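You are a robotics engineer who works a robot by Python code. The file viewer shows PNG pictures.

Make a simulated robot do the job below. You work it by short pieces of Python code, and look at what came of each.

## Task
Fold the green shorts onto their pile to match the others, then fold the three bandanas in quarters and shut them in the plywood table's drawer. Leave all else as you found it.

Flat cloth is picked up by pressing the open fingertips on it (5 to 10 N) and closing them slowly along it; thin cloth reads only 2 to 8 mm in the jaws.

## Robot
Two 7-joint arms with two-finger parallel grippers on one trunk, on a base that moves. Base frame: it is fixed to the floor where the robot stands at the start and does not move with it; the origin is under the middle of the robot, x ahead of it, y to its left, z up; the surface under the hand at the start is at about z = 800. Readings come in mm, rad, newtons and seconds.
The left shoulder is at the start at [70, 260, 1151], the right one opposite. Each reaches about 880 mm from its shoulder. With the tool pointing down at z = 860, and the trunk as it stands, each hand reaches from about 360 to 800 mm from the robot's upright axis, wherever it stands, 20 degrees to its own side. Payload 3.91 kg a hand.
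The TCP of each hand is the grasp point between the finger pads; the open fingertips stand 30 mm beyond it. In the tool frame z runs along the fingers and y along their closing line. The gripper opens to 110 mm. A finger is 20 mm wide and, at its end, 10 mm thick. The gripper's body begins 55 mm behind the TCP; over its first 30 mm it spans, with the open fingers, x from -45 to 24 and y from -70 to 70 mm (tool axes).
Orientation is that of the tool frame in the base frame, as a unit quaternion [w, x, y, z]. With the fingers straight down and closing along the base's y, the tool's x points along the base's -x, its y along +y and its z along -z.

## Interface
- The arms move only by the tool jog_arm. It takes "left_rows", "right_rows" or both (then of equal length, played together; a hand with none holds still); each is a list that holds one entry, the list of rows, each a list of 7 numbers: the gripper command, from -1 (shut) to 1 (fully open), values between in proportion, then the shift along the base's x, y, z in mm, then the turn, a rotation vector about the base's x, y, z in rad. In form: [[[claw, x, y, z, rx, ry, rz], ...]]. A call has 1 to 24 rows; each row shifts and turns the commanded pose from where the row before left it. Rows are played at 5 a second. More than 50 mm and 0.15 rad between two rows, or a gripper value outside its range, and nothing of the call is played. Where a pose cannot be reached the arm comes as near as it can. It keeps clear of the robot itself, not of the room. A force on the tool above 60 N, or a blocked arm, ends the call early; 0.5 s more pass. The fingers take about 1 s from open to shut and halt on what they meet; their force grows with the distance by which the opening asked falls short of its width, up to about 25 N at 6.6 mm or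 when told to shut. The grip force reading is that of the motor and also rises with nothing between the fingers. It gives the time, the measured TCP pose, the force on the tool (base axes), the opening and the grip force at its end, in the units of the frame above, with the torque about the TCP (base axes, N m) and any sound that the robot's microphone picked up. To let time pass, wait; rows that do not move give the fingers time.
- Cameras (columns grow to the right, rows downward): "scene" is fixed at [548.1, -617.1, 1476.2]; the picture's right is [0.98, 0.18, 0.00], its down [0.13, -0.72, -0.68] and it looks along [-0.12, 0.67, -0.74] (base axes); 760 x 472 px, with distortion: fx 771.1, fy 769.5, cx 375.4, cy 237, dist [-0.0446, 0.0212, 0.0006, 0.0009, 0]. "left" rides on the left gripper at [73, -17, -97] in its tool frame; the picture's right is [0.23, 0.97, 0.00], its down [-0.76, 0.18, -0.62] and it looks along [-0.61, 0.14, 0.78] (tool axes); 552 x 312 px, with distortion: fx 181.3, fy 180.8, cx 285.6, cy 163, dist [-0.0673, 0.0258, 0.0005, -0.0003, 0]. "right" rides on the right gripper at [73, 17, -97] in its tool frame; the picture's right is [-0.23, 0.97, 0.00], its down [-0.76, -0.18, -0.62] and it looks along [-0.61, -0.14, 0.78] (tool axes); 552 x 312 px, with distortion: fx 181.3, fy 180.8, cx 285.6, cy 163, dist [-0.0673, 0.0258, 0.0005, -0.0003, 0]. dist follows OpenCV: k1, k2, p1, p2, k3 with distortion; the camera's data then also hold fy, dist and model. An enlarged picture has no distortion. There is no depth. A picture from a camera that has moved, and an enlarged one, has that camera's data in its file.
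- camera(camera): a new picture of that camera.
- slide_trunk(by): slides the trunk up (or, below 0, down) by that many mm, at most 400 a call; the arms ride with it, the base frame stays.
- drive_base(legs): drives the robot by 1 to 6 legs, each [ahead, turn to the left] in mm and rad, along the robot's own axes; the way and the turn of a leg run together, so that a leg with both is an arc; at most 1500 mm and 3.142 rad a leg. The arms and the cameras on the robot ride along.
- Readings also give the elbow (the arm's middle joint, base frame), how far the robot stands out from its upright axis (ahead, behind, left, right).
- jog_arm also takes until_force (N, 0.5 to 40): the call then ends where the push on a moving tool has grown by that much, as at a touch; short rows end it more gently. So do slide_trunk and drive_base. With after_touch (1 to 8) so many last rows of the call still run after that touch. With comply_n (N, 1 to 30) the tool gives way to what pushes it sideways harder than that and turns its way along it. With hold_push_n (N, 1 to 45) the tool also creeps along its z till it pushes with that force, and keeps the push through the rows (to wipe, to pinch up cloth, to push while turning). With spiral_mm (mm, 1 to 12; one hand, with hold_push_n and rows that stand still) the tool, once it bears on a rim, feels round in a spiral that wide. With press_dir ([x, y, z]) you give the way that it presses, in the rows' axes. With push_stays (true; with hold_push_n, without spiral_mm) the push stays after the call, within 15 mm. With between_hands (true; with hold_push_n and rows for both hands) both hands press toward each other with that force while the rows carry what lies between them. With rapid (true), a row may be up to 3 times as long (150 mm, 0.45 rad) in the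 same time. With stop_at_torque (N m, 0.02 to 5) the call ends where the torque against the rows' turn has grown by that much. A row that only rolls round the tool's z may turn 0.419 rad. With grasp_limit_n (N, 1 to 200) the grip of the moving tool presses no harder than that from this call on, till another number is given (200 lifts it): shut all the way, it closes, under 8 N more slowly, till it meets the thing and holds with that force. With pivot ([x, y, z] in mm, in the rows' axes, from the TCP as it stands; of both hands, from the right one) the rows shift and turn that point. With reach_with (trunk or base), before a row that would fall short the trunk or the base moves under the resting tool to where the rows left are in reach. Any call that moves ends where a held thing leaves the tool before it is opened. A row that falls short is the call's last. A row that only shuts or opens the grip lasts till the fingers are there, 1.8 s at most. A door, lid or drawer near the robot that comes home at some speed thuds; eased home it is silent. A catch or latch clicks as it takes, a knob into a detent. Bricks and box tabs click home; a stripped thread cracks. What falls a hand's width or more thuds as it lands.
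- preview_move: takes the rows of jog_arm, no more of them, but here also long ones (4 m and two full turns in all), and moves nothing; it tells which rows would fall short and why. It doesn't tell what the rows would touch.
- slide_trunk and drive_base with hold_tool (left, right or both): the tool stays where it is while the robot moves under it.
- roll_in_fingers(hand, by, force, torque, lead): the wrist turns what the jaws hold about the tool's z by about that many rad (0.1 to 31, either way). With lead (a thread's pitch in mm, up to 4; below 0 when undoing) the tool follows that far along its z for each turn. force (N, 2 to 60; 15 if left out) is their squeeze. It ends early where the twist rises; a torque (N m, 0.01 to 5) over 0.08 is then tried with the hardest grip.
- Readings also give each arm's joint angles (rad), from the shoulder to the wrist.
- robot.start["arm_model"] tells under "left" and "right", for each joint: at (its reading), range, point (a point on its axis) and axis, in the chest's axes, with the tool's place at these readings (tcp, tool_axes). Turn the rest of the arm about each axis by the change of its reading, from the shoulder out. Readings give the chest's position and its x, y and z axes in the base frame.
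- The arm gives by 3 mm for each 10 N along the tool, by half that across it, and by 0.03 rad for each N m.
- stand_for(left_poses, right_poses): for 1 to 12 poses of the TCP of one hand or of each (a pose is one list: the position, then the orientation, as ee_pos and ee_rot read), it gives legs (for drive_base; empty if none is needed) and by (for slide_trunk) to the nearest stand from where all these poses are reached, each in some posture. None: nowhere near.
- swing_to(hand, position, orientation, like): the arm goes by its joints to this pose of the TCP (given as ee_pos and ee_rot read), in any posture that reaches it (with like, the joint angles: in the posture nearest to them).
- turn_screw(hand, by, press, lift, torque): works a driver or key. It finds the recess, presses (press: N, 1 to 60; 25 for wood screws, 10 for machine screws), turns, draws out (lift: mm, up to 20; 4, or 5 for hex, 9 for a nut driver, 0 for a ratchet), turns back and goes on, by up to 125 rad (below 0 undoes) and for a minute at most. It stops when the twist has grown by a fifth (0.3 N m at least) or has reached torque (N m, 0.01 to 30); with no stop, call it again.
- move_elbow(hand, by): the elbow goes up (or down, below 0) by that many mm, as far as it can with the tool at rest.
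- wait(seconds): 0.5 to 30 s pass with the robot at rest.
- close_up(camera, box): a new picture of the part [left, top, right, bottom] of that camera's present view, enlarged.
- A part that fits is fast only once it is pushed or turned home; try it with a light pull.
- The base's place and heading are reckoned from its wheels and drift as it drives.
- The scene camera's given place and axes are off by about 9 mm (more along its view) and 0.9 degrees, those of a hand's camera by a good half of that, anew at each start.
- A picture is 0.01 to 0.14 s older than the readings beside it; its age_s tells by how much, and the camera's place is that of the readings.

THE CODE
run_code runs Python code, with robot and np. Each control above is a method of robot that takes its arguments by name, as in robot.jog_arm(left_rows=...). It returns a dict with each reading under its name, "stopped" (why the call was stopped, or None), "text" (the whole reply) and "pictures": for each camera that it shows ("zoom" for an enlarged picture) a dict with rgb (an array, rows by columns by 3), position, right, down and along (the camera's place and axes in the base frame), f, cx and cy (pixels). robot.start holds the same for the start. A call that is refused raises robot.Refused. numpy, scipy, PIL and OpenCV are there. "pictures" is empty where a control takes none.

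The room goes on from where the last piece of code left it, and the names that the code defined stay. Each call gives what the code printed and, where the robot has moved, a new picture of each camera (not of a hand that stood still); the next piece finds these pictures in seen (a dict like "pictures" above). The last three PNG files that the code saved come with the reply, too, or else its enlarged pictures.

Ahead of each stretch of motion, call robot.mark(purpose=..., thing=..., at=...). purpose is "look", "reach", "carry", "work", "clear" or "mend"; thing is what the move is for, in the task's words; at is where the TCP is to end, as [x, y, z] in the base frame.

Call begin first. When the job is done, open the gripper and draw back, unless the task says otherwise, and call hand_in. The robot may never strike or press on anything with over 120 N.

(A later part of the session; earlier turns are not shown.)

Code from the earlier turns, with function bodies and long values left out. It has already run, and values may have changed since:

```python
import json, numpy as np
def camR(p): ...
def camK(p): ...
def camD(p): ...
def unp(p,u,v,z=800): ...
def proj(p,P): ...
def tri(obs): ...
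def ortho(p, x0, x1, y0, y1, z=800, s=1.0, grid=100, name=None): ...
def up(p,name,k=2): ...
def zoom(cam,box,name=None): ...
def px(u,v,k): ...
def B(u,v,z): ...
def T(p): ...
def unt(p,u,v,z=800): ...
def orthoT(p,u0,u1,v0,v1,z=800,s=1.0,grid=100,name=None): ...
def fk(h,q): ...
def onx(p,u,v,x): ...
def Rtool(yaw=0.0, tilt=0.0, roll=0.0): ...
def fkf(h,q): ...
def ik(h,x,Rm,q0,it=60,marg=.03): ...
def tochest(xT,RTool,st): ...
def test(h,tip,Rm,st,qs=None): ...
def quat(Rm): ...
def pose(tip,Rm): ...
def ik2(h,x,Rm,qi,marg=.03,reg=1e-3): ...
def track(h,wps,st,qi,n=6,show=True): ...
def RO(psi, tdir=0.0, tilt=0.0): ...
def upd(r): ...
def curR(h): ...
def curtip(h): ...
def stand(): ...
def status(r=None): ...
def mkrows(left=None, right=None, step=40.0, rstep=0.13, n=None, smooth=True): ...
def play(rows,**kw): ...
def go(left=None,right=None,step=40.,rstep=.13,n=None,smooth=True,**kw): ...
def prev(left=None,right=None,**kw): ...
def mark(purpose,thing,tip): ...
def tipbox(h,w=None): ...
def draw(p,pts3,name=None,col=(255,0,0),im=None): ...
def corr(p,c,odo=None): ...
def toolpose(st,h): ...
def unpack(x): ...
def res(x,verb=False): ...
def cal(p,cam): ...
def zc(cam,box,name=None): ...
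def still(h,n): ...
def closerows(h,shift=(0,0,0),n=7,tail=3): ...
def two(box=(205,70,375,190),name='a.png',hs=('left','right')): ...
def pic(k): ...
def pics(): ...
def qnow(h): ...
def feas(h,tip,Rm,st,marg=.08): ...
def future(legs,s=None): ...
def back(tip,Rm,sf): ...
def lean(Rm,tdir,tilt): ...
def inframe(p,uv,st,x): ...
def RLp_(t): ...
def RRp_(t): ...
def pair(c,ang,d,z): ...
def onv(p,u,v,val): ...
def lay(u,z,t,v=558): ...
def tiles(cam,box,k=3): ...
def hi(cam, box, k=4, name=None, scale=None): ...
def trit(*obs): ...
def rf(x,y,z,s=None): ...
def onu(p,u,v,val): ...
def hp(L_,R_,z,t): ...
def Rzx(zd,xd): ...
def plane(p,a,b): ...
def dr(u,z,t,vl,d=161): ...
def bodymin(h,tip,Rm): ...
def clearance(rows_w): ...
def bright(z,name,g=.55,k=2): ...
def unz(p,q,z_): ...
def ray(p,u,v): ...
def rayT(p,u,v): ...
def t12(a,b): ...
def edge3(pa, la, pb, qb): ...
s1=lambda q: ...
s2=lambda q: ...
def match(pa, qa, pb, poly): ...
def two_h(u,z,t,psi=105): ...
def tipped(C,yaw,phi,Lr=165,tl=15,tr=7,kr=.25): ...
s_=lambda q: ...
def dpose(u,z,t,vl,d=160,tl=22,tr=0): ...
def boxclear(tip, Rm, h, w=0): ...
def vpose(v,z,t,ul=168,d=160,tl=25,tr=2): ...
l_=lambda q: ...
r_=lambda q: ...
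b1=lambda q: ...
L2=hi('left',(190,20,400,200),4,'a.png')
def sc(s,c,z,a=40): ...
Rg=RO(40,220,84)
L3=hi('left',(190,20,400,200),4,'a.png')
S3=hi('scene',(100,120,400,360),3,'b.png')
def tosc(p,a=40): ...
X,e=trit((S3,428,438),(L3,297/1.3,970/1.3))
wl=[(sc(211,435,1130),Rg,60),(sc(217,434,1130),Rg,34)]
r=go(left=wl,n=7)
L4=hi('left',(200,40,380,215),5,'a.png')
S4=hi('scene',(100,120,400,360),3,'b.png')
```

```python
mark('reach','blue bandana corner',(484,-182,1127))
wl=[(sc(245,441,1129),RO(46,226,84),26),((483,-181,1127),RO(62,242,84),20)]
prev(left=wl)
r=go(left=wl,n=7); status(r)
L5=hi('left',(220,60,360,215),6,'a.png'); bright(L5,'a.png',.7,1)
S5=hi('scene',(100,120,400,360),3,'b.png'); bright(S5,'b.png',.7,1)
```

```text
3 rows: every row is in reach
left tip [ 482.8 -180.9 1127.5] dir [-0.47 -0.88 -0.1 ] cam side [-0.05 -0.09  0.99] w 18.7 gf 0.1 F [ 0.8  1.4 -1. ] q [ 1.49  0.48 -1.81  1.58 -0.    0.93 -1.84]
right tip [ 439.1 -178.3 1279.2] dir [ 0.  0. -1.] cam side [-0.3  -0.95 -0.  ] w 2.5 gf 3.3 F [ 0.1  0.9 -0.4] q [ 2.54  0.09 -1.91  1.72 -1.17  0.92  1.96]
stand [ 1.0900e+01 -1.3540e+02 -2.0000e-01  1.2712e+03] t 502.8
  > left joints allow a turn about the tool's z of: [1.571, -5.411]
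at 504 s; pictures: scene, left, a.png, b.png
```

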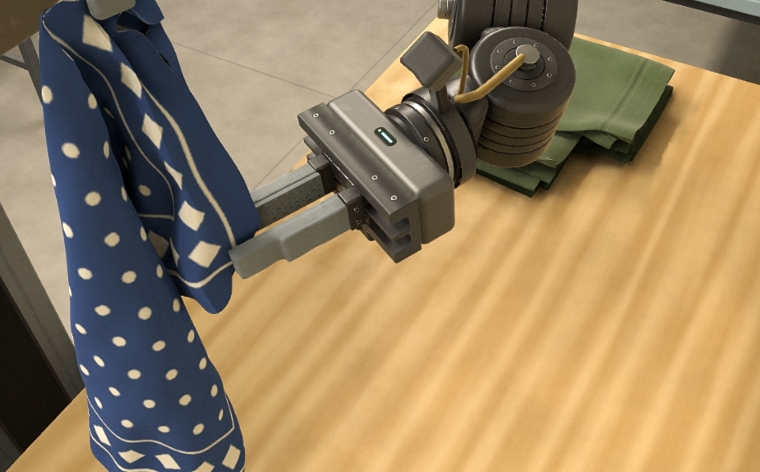

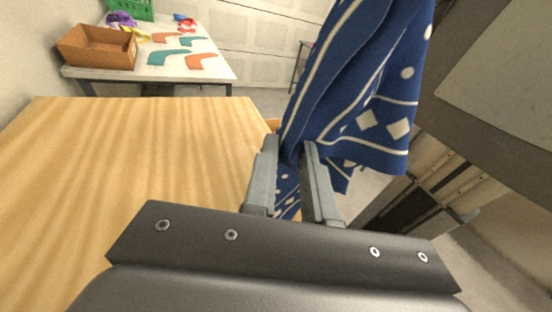

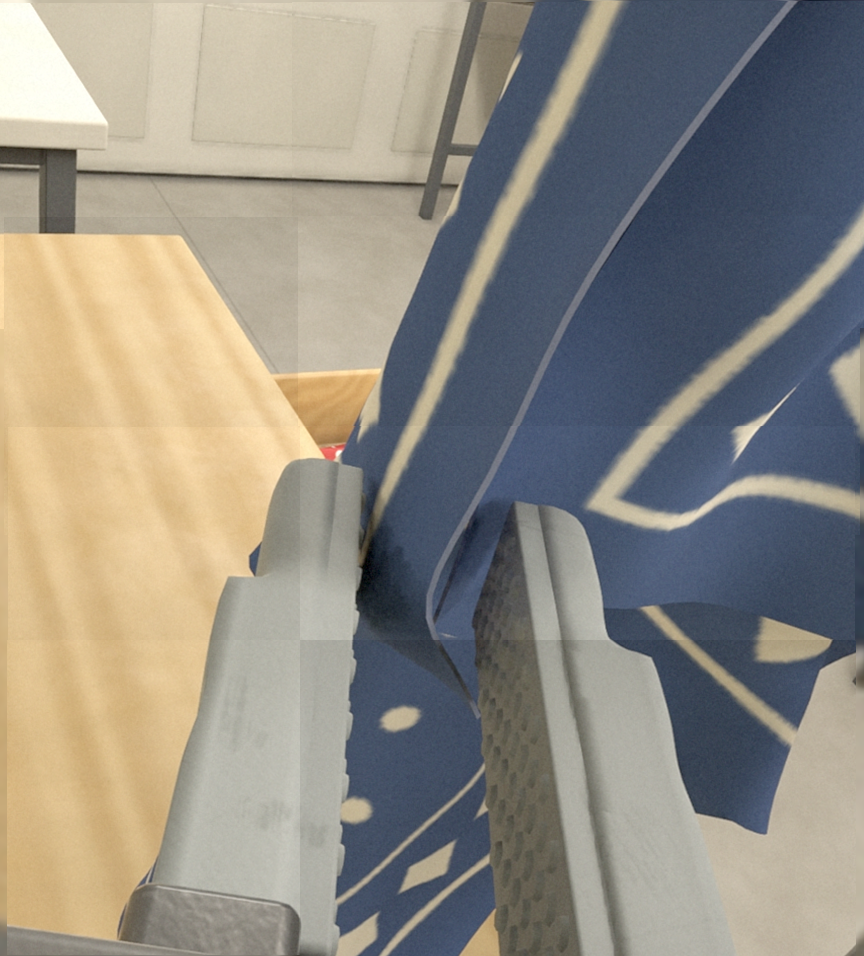

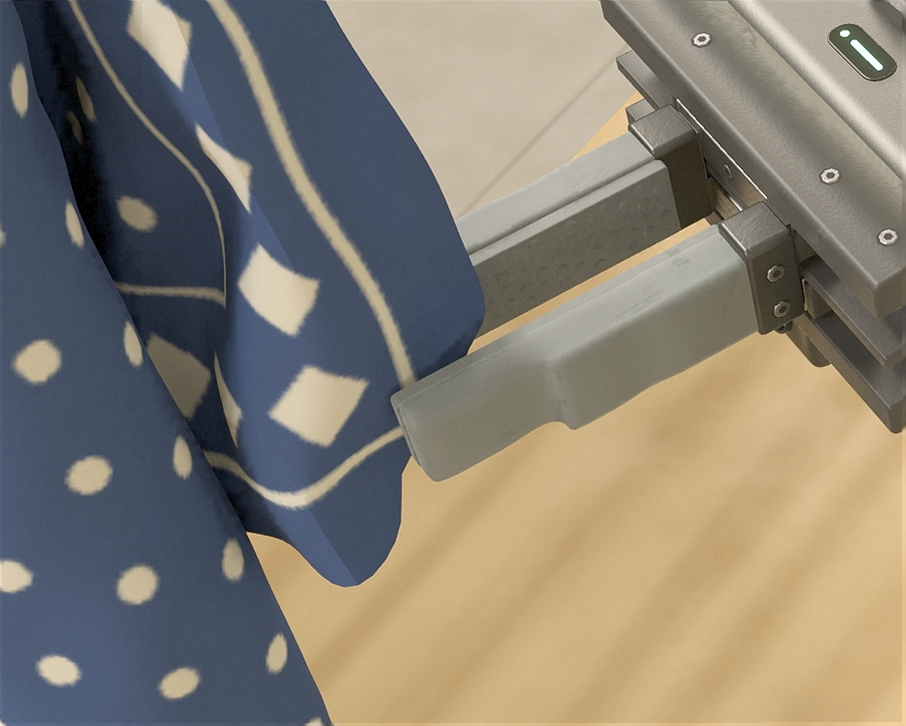

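```python
Rg=curR('left')
r=go(left=[((485,-186,1126),Rg,12)],n=2)
r=play({'left':[[-1,0,0,0,0,0,0]]*2}); status(r)
L5=hi('left',(220,60,360,215),6,'a.png'); bright(L5,'a.png',.7,1)
S5=hi('scene',(100,120,400,360),3,'b.png'); bright(S5,'b.png',.7,1)
```

```text
left tip [ 485.5 -185.8 1125.5] dir [-0.47 -0.88 -0.1 ] cam side [-0.05 -0.09  0.99] w 1.9 gf 24.6 F [ 1.   1.6 -1. ] q [ 1.48  0.46 -1.8   1.56 -0.    0.94 -1.84]
right tip [ 439.  -178.1 1279.3] dir [ 0.  0. -1.] cam side [-0.3  -0.95  0.  ] w 2.5 gf 2.6 F [ 0.1  0.9 -0.5] q [ 2.54  0.09 -1.91  1.72 -1.17  0.92  1.96]
stand [ 1.0900e+01 -1.3540e+02 -2.0000e-01  1.2712e+03] t 506.2
  > left joints allow a turn about the tool's z of: [1.571, -5.411]
at 506 s; pictures: scene, left, a.png, b.png
```

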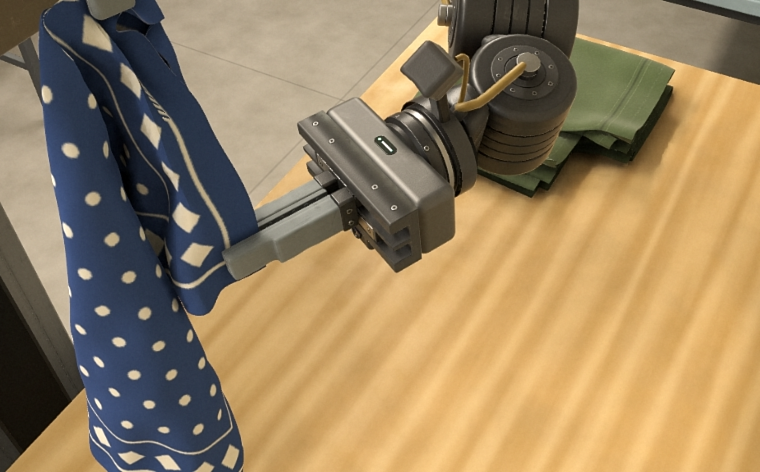

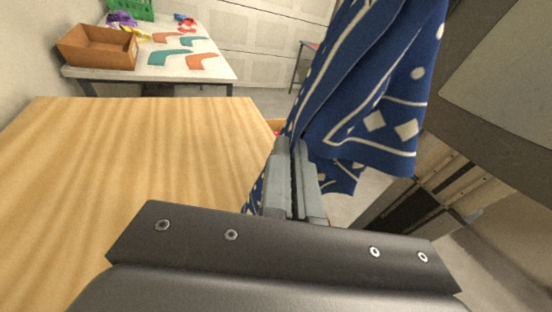

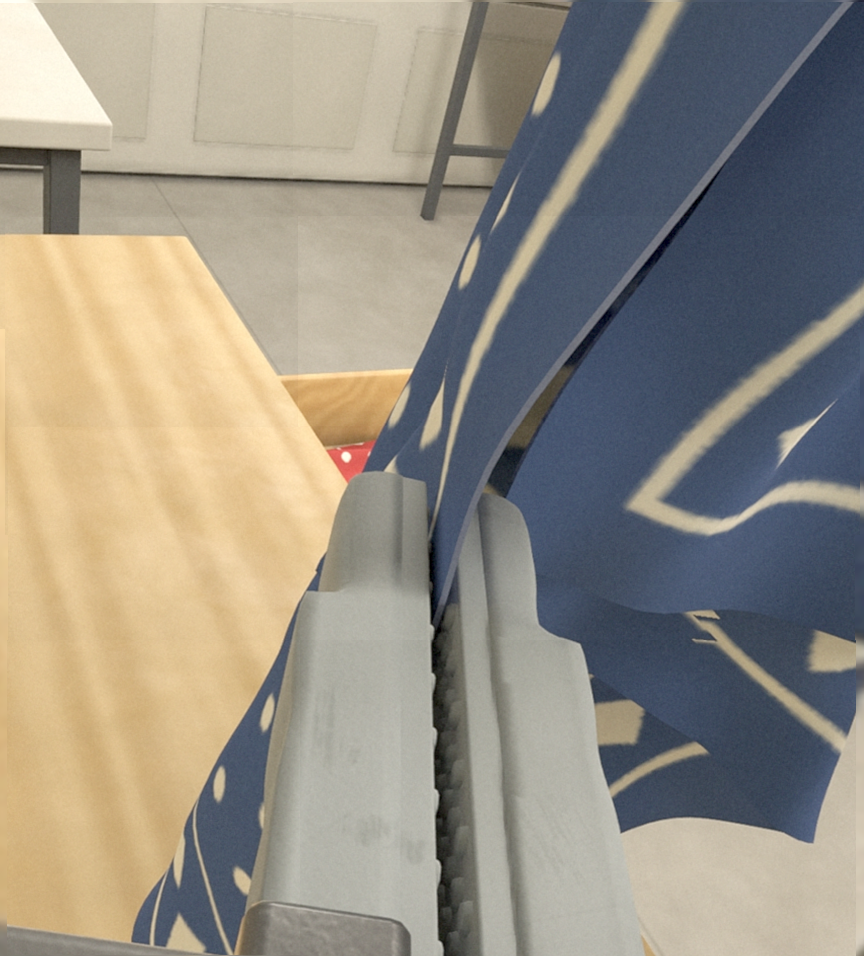

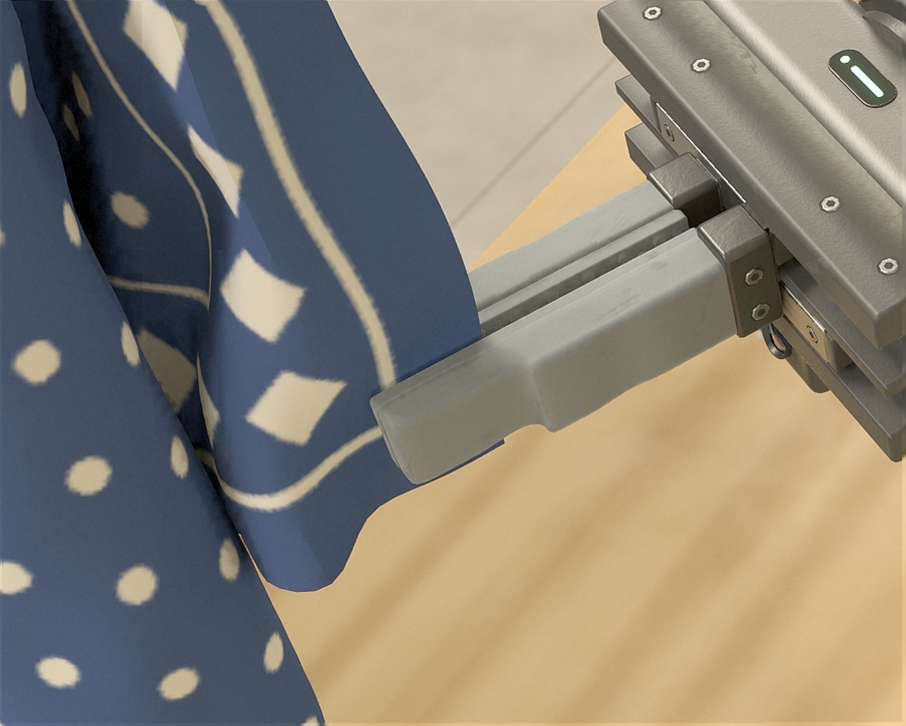

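```python
st=stand()
wl=[((495,-120,1200),RO(68,248,60),0),((490,-60,1290),RO(74,254,35),0),((482,-35,1350),RO(80,260,12),0)]
wr=[((439,-185,1290),RO(73,73,8),0),((439,-190,1305),RO(73,73,16),0),((439,-180,1310),RO(73,73,24),0)]
for a,b in zip(wl,wr): print(np.linalg.norm(np.array(a[0])-b[0]))
prev(left=wl,right=wr)
ql,_=track('left',[(w[0],w[1]) for w in wl],st,qnow('left')); 
wr2=[((439,-200,1320),RO(80,73,24),22),((445,-290,1250),RO(140,85,35),36),((460,-320,1110),RO(210,90,55),44),((475,-270,1000),RO(270,90,80),44)]
qr,_=track('right',[(w[0],w[1]) for w in wr+wr2],st,qnow('right'))
```

```text
124.34226956268733
140.44927910103348
156.4416824251133
10 rows: every row is in reach
left [ 495 -120 1200] err 0 worst 0 [ 1.93  0.58 -1.9   1.75 -0.3   0.83 -1.75] elbow [385. 443. 106.]
left [ 490  -60 1290] err 0 worst 0 [ 2.38  0.51 -2.02  1.73 -0.65  0.96 -1.7 ] elbow [317. 421. 240.]
left [ 482  -35 1350] err 0 worst 0 [ 2.69  0.22 -2.24  1.58 -0.88  1.16 -1.81] elbow [250. 321. 329.]
right [ 439 -185 1290] err 0 worst 0 [ 2.52  0.23 -1.84  1.81 -1.11  0.83  2.02] elbow [ 296. -317.  300.]
right [ 439 -190 1305] err 0 worst 0 [ 2.5   0.35 -1.78  1.88 -1.05  0.77  2.07] elbow [ 293. -362.  290.]
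right [ 439 -180 1310] err 0 worst 0 [ 2.46  0.44 -1.72  1.96 -0.97  0.67  2.15] elbow [ 298. -392.  274.]
right [ 439 -200 1320] err 0 worst 0 [ 2.49  0.48 -1.74  1.95 -0.98  0.71  1.99] elbow [ 286. -407.  276.]
right [ 445 -290 1250] err 0 worst 0 [ 2.37  0.85 -1.88  2.13 -0.82  0.63  0.77] elbow [ 268. -524.  189.]
right [ 460 -320 1110] err 0 worst 0 [ 1.95  1.09 -2.07  2.11 -0.45  0.52 -0.82] elbow [ 261. -582.   61.]
right [ 475 -270 1000] err 0 worst 0 [ 1.4   0.94 -2.13  1.84  0.22  0.63 -2.05] elbow [ 308. -550.  -57.]
at 506 s; pictures: scene
```

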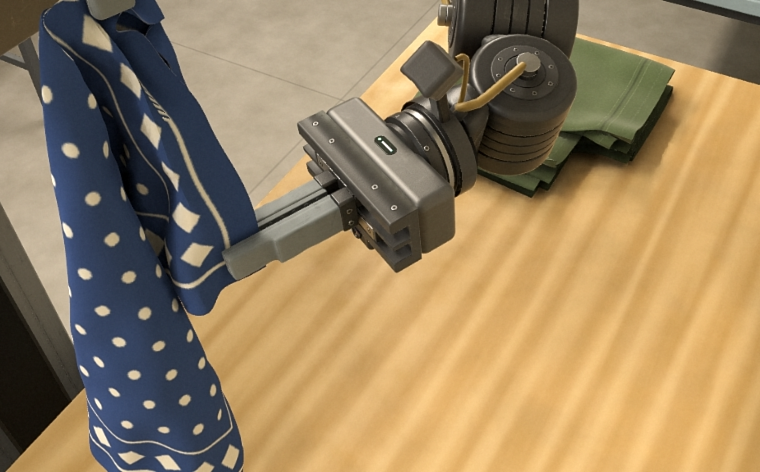

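```python
mark('carry','blue bandana corner',(482,-35,1350))
r=go(left=wl,right=wr,n=11); status(r)
S6=hi('scene',(0,0,480,472),2,'b.png'); bright(S6,'b.png',.7,1)
```

```text
left tip [ 481.6  -35.2 1350.1] dir [-0.04 -0.21 -0.98] cam side [-0.17 -0.96  0.21] w 1.9 gf 25.1 F [ 0.4 -0.2 -0.8] q [ 2.68  0.23 -2.22  1.57 -0.92  1.16 -1.84]
right tip [ 438.8 -179.9 1310.4] dir [ 0.12  0.39 -0.91] cam side [-0.27 -0.87 -0.41] w 1.9 gf 24.8 F [-0.2  0.6 -1.2] q [ 2.45  0.43 -1.7   1.95 -0.98  0.66  2.15]
stand [ 1.0900e+01 -1.3540e+02 -2.0000e-01  1.2712e+03] t 509.6
  > left joints allow a turn about the tool's z of: [1.396, -5.061]
  > right joints allow a turn about the tool's z of: [0.873, -5.236]
at 511 s; pictures: scene, right, left, b.png
```

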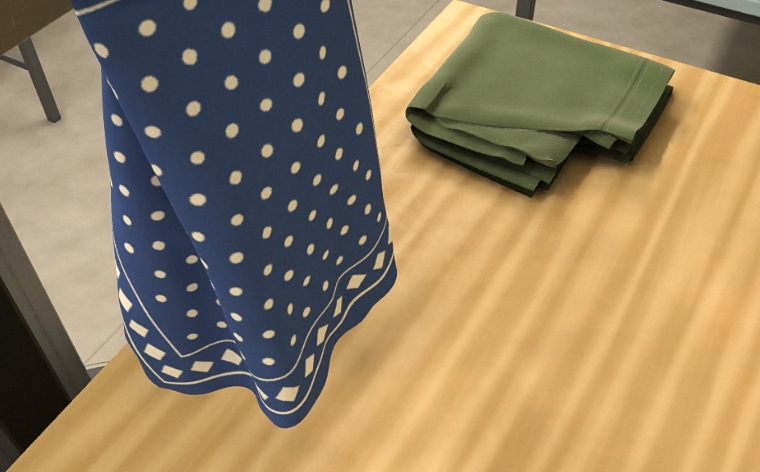

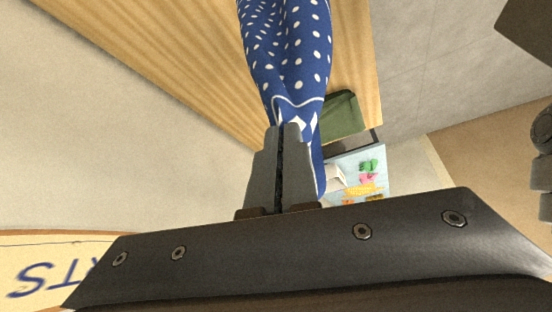

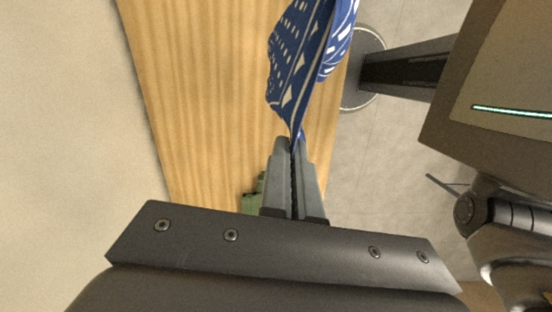

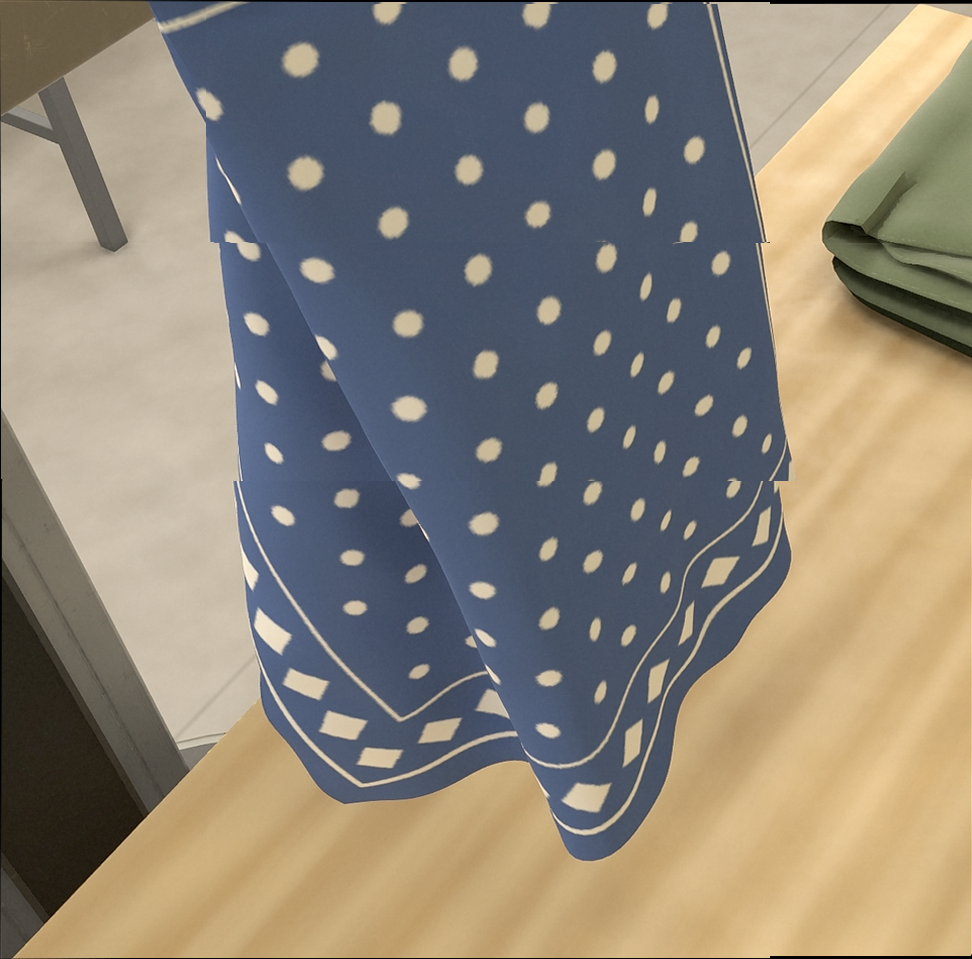

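```python
mark('reach','blue bandana corner',(480,-130,990))
R0=curR('right')
wr2=[((441,-172,1298),R0,18),((438,-215,1322),RO(82,73,24),26),((445,-300,1250),RO(140,85,35),36),((460,-330,1120),RO(210,90,55),44),((475,-290,1020),RO(270,90,80),44)]
prev(right=wr2,rstep=.15)
r=go(right=wr2,rstep=.15); status(r)
r=upd(robot.wait(seconds=1.5))
S7=hi('scene',(100,0,480,472),2,'b.png'); bright(S7,'b.png',.7,1)
R7=hi('right',(200,0,380,170),5,'a.png'); bright(R7,'a.png',.7,1)
```

```text
25 rows: every row is in reach
left tip [ 481.8  -35.3 1349.9] dir [-0.04 -0.21 -0.98] cam side [-0.17 -0.96  0.21] w 1.9 gf 24.6 F [ 0.7  0.5 -0.8] q [ 2.68  0.23 -2.22  1.57 -0.92  1.16 -1.84]
right tip [ 475.1 -290.4 1019.1] dir [-0.01  0.99 -0.17] cam side [-0.    0.17  0.99] w 42.6 gf 0.1 F [-1.2 -0.9 -2. ] q [ 1.46  0.99 -2.15  1.86  0.2   0.67 -2.03]
stand [ 1.0900e+01 -1.3540e+02 -2.0000e-01  1.2708e+03] t 517.8
  > right joints allow a turn about the tool's z of: [5.236, -1.047]
at 519 s; pictures: scene, right, b.png, a.png
```

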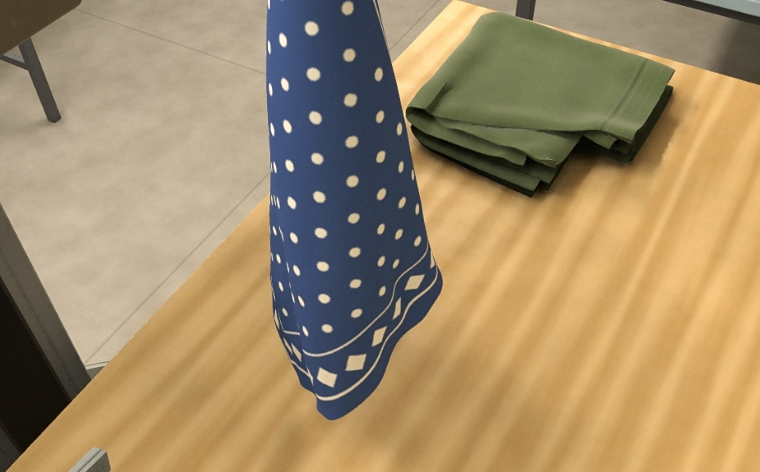

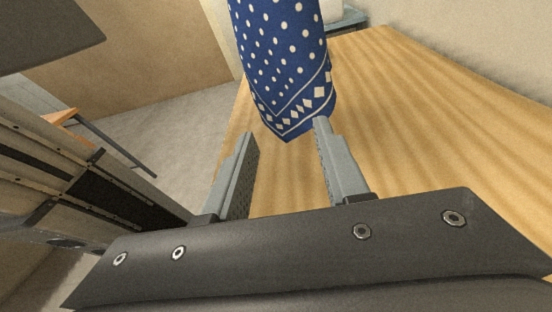

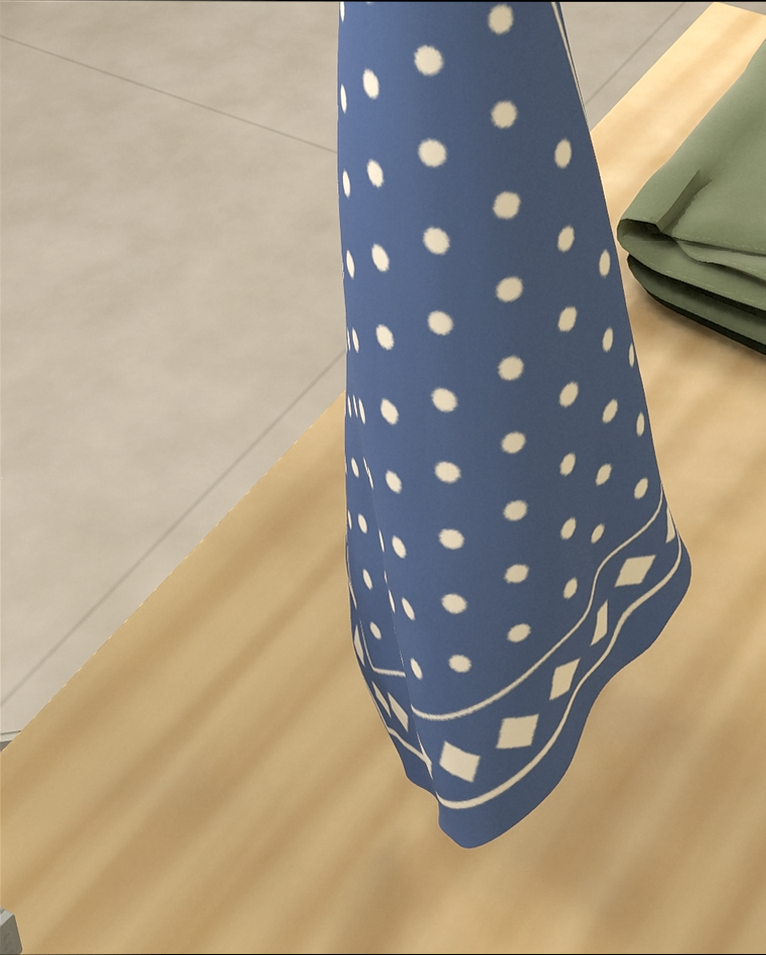

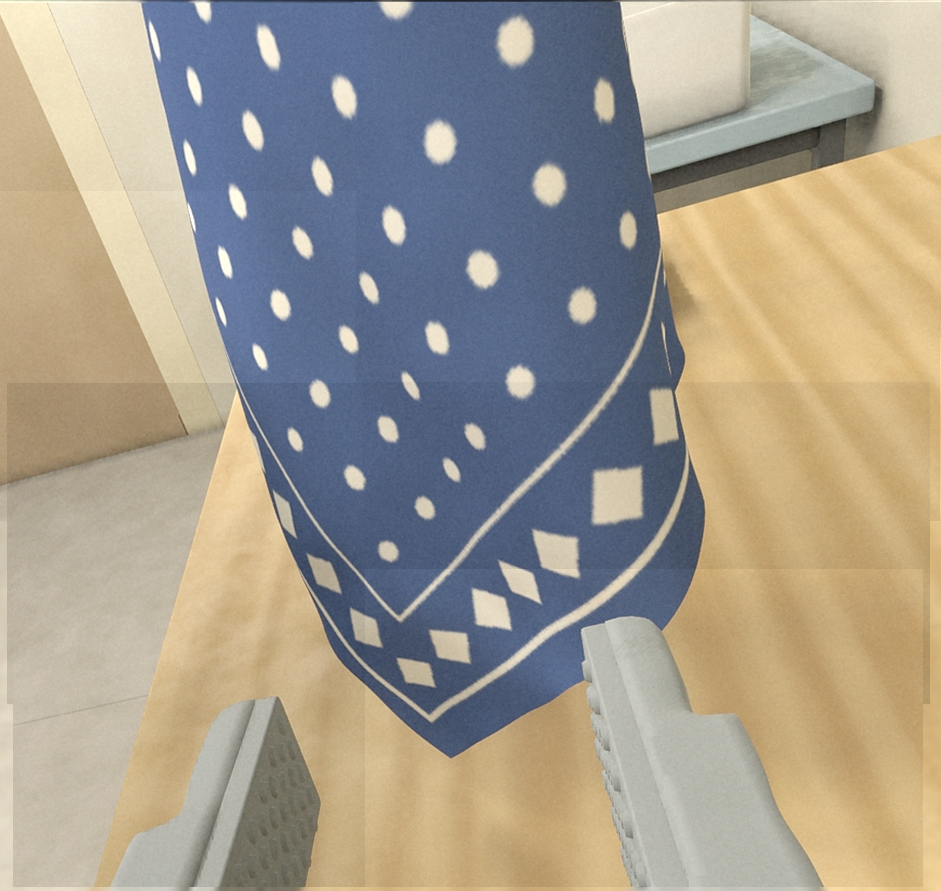

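```python
L7=hi('left',(230,20,370,170),6,'a.png'); bright(L7,'a.png',.7,1)
orthoT(L7,330,630,-200,100,980,3,50,'b.png')
```

```text
at 519 s; pictures: a.png, b.png
```

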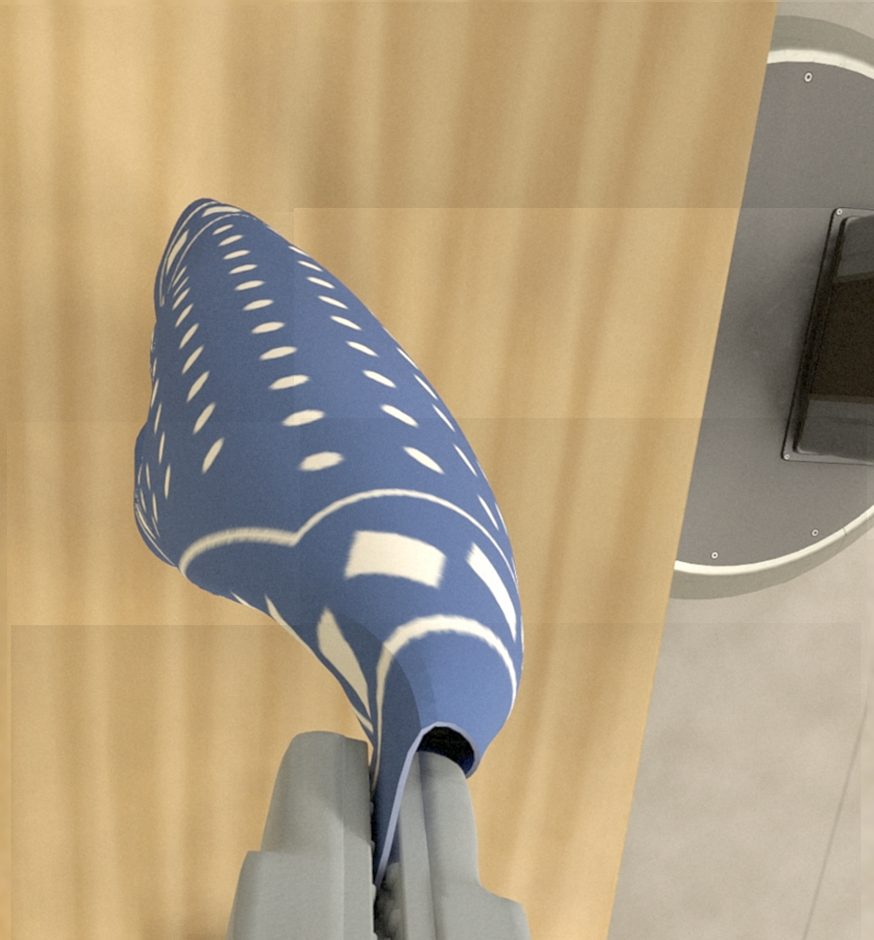

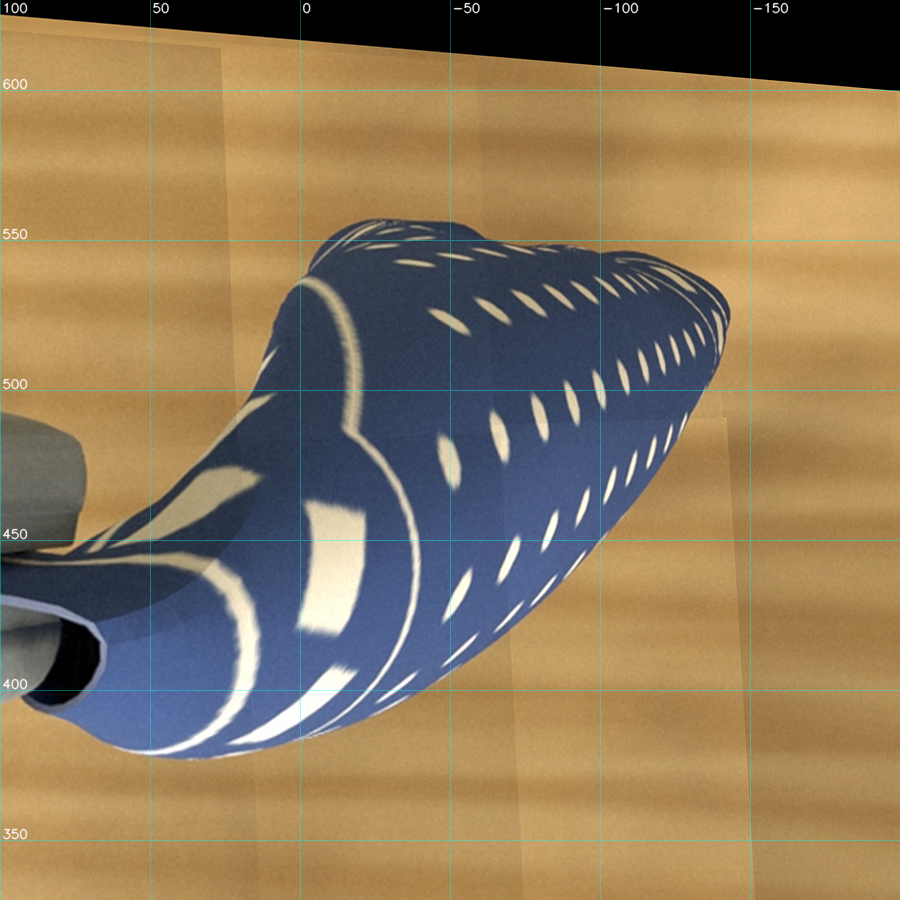

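```python
mark('work','blue bandana',(482,-35,1350))
wl=[((482,-35,1350),RO(125,305,12),0),((482,-35,1350),RO(170,350,12),0),((482,-35,1350),RO(215,35,12),0)]
prev(left=wl)
track('left',[(w[0],w[1]) for w in wl],stand(),qnow('left'));
```

```text
19 rows: every row is in reach
left [ 482  -35 1350] err 0 worst 0 [ 2.66  0.28 -2.03  1.67 -1.1   0.93 -1.05] elbow [254. 340. 322.]
left [ 482  -35 1350] err 0 worst 0 [ 2.66  0.22 -1.96  1.67 -1.28  0.84 -0.31] elbow [256. 313. 327.]
left [ 482  -35 1350] err 0 worst 0 [ 2.66  0.07 -2.02  1.55 -1.44  0.9   0.3 ] elbow [257. 258. 331.]
at 519 s; pictures: scene
```

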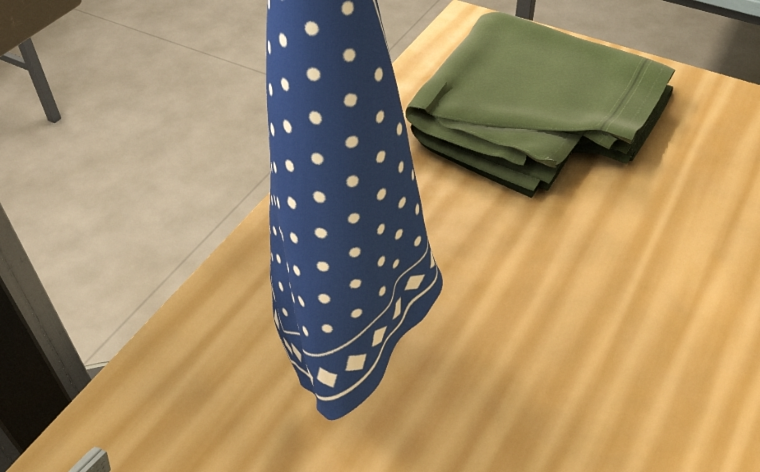

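```python
wl=[((482,-35,1352),RO(125,305,8),0),((482,-35,1354),RO(170,350,4),0),((482,-35,1355),RO(220,40,0),0)]
r=go(left=wl,rstep=.14); status(r)
r=upd(robot.wait(seconds=2))
S7=hi('scene',(200,0,500,472),2.5,'b.png'); bright(S7,'b.png',.7,1)
R7=hi('right',(190,0,370,170),5,'a.png'); bright(R7,'a.png',.7,1)
```

```text
left tip [ 481.6  -35.5 1354.7] dir [-0.  0. -1.] cam side [ 0.77  0.64 -0.  ] w 1.9 gf 25.3 F [ 0.3  0.2 -0.6] q [ 2.69  0.04 -2.22  1.44 -1.27  1.17  0.3 ]
right tip [ 475.1 -290.3 1019.5] dir [-0.01  0.98 -0.17] cam side [-0.    0.17  0.98] w 42.6 gf 0.0 F [-1.2 -0.8 -2.2] q [ 1.46  0.99 -2.15  1.86  0.2   0.67 -2.03]
stand [ 1.0900e+01 -1.3540e+02 -2.0000e-01  1.2713e+03] t 523.4
  > left joints allow a turn about the tool's z of: [3.665, -2.793]
at 531 s; pictures: scene, left, b.png, a.png
```

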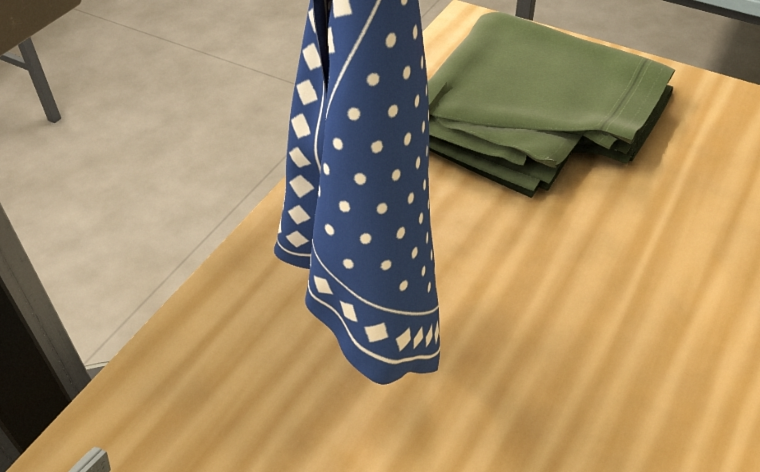

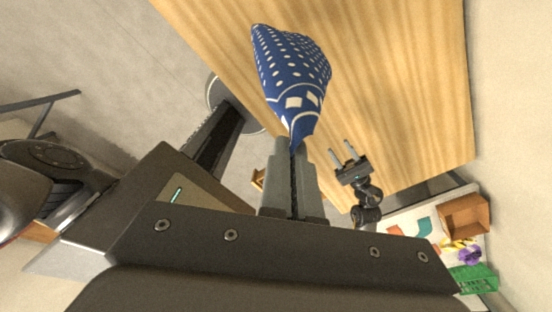

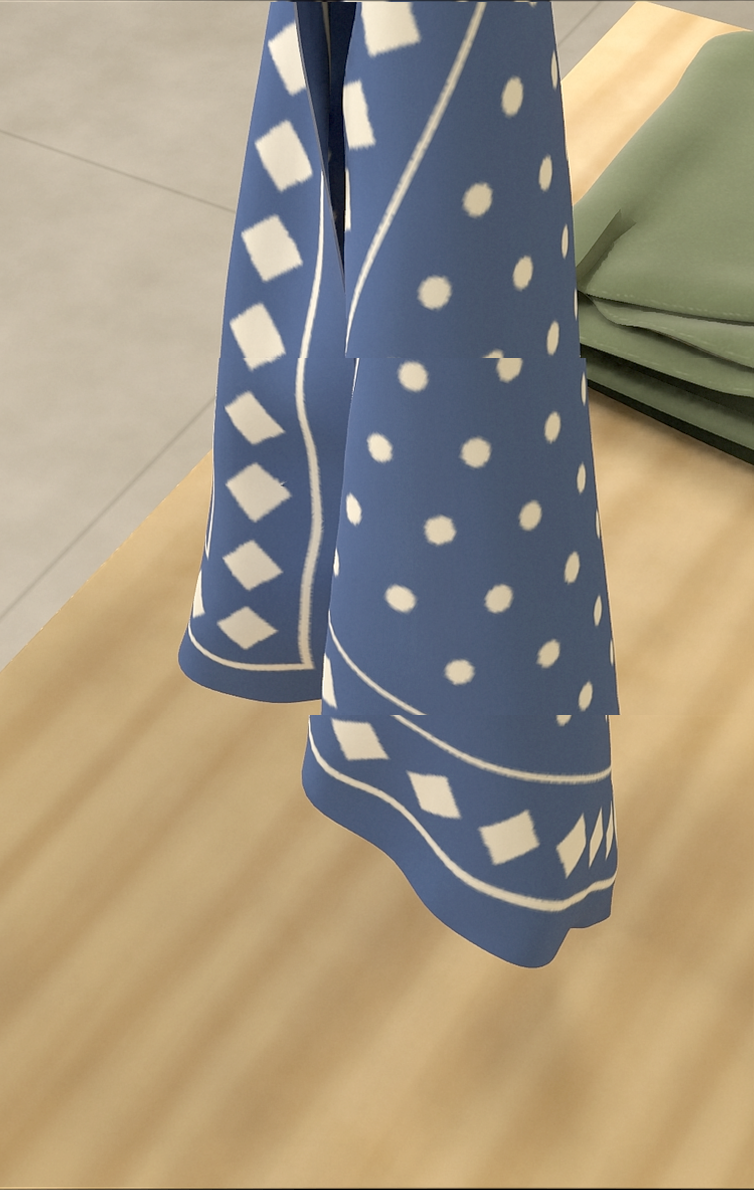

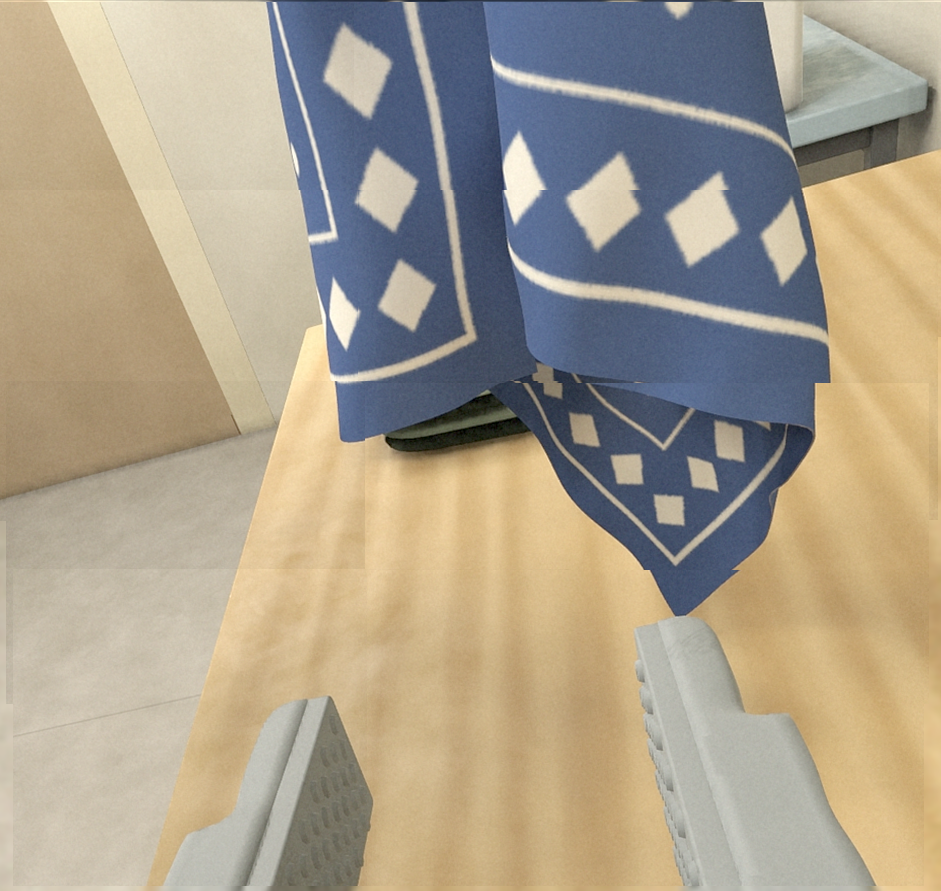

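```python
S8=zc('scene',(245,170,445,330)); bright(S8,'b.png',.7,1.5)
R8=zc('right',(235,10,365,110)); bright(R8,'a.png',.7,2)
S9=zc('scene',(245,0,445,160)); bright(S9,'c.png',.7,1.5)
print(S8['rgb'].shape,R8['rgb'].shape)
```

```text
(473, 760, 3) (315, 552, 3)
at 531 s; pictures: b.png, a.png, c.png
```

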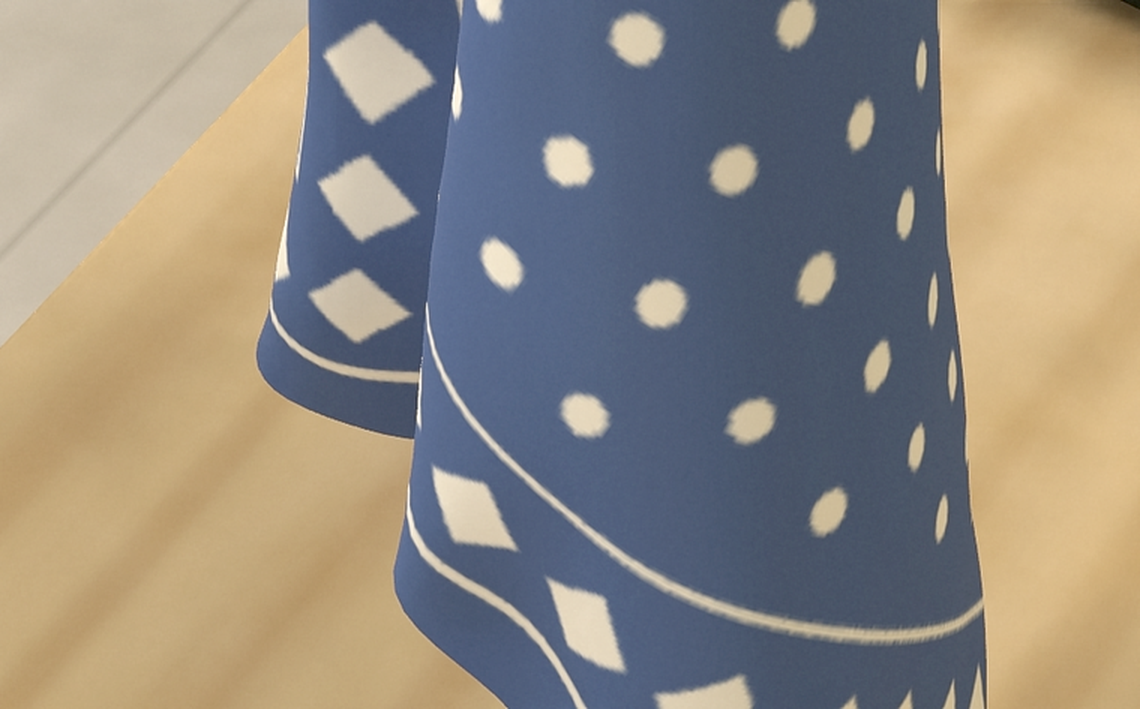

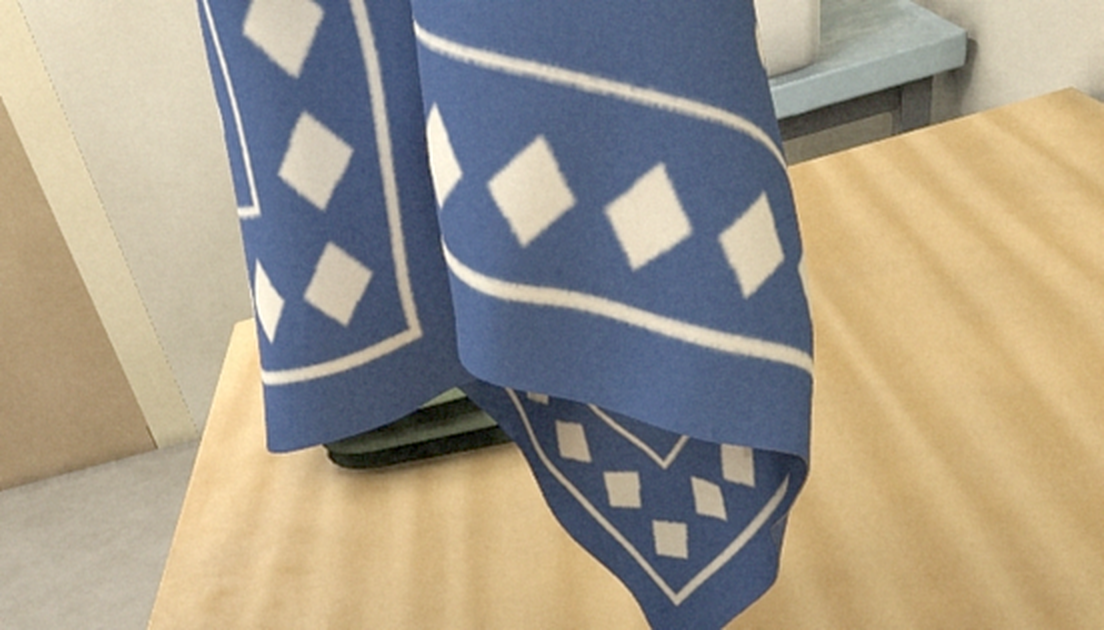

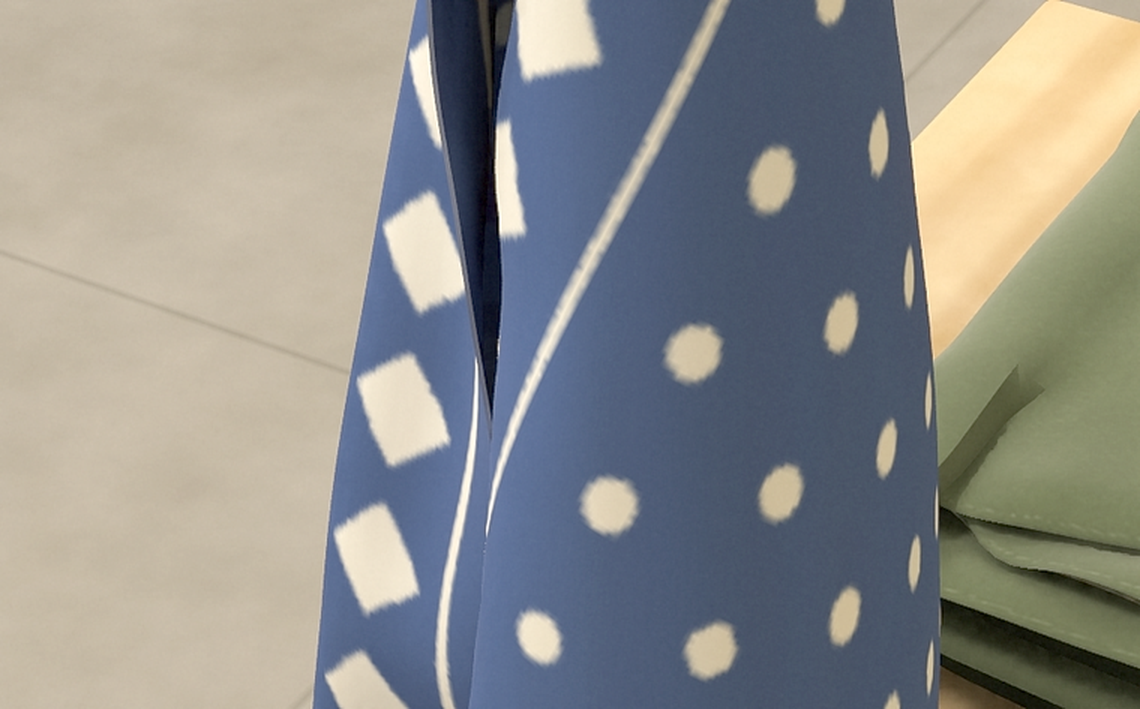

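```python
def t2(a,b): return trit((S8,a[0]/1.5,a[1]/1.5),(R8,b[0]/2,b[1]/2))
print('K3 d1',t2((360,306),(338,283)),'d2',t2((366,198),(316,160)),'d3',t2((378,73),(283,25)))
print('K3 side d2',t2((278,258),(266,300)))
print('lobe a',t2((474,508),(533,190)),'b',t2((586,625),(648,217)),'c',t2((710,725),(752,244)))
for q in [(420,333),(470,380),(440,160),(460,360),(268,450)]: print(q,[unt(R8,q[0]/2,q[1]/2,z).round() for z in (970,985,1000,1015)])
```

```text
K3 d1 (array([ 450.5,  -62.2, 1011.1]), array([3.5, 3.5])) d2 (array([ 453.2,  -60.1, 1038.8]), array([3., 3.])) d3 (array([ 453.7,  -54.1, 1064.9]), array([3.1, 3.1]))
K3 side d2 (array([ 429.9,  -59.9, 1011.2]), array([3.9, 3.9]))
lobe a (array([ 504.5, -104.1, 1030.1]), array([3., 3.])) b (array([ 529.1, -108.6, 1019.7]), array([3.2, 3.2])) c (array([ 552.7, -108. , 1008. ]), array([3.7, 3.7]))
(420, 333) [array([460.,  15., 970.]), array([464., -31., 985.]), array([ 467.,  -76., 1000.]), array([ 471., -121., 1015.])]
(470, 380) [array([476., -37., 970.]), array([478., -76., 985.]), array([ 479., -116., 1000.]), array([ 481., -156., 1015.])]
(440, 160) [array([472., 230., 970.]), array([474., 161., 985.]), array([ 476.,   91., 1000.]), array([ 479.,   22., 1015.])]
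(460, 360) [array([473., -19., 970.]), array([475., -60., 985.]), array([ 477., -102., 1000.]), array([ 479., -144., 1015.])]
(268, 450) [array([410., -49., 970.]), array([419., -87., 985.]), array([ 428., -126., 1000.]), array([ 437., -164., 1015.])]
at 531 s; pictures: none, as the robot has not moved
```

```python
mark('reach','blue bandana border',(480,-65,1000))
wl=[((482,-35,1355),RO(295),0)]
wr=[((478,-205,1010),RO(270,90,82),60)]
prev(left=wl,right=wr)
r=go(left=wl,right=wr,n=13); status(r)
r=upd(robot.wait(seconds=2))
S8=zc('scene',(230,170,470,400)); bright(S8,'b.png',.7,1.5)
R8=zc('right',(215,10,365,150)); bright(R8,'a.png',.7,2)
```

```text
11 rows: every row is in reach
left tip [ 482.2  -35.1 1354.8] dir [-0.  0. -1.] cam side [-0.43  0.9   0.  ] w 1.9 gf 24.8 F [ 0.2  0.3 -0.6] q [ 2.69  0.05 -2.22  1.45 -1.27  1.17  1.63]
right tip [ 477.8 -205.1 1010.4] dir [ 0.    0.99 -0.14] cam side [-0.01  0.14  0.99] w 60.3 gf 0.0 F [-1.1 -0.8 -2.1] q [ 1.37  0.82 -2.08  1.87  0.25  0.48 -2.02]
stand [ 1.0900e+01 -1.3540e+02 -2.0000e-01  1.2718e+03] t 533.6
  > left joints allow a turn about the tool's z of: [5.061, -1.396]
  > right joints allow a turn about the tool's z of: [5.236, -1.047]
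at 537 s; pictures: scene, right, left, b.png, a.png
```

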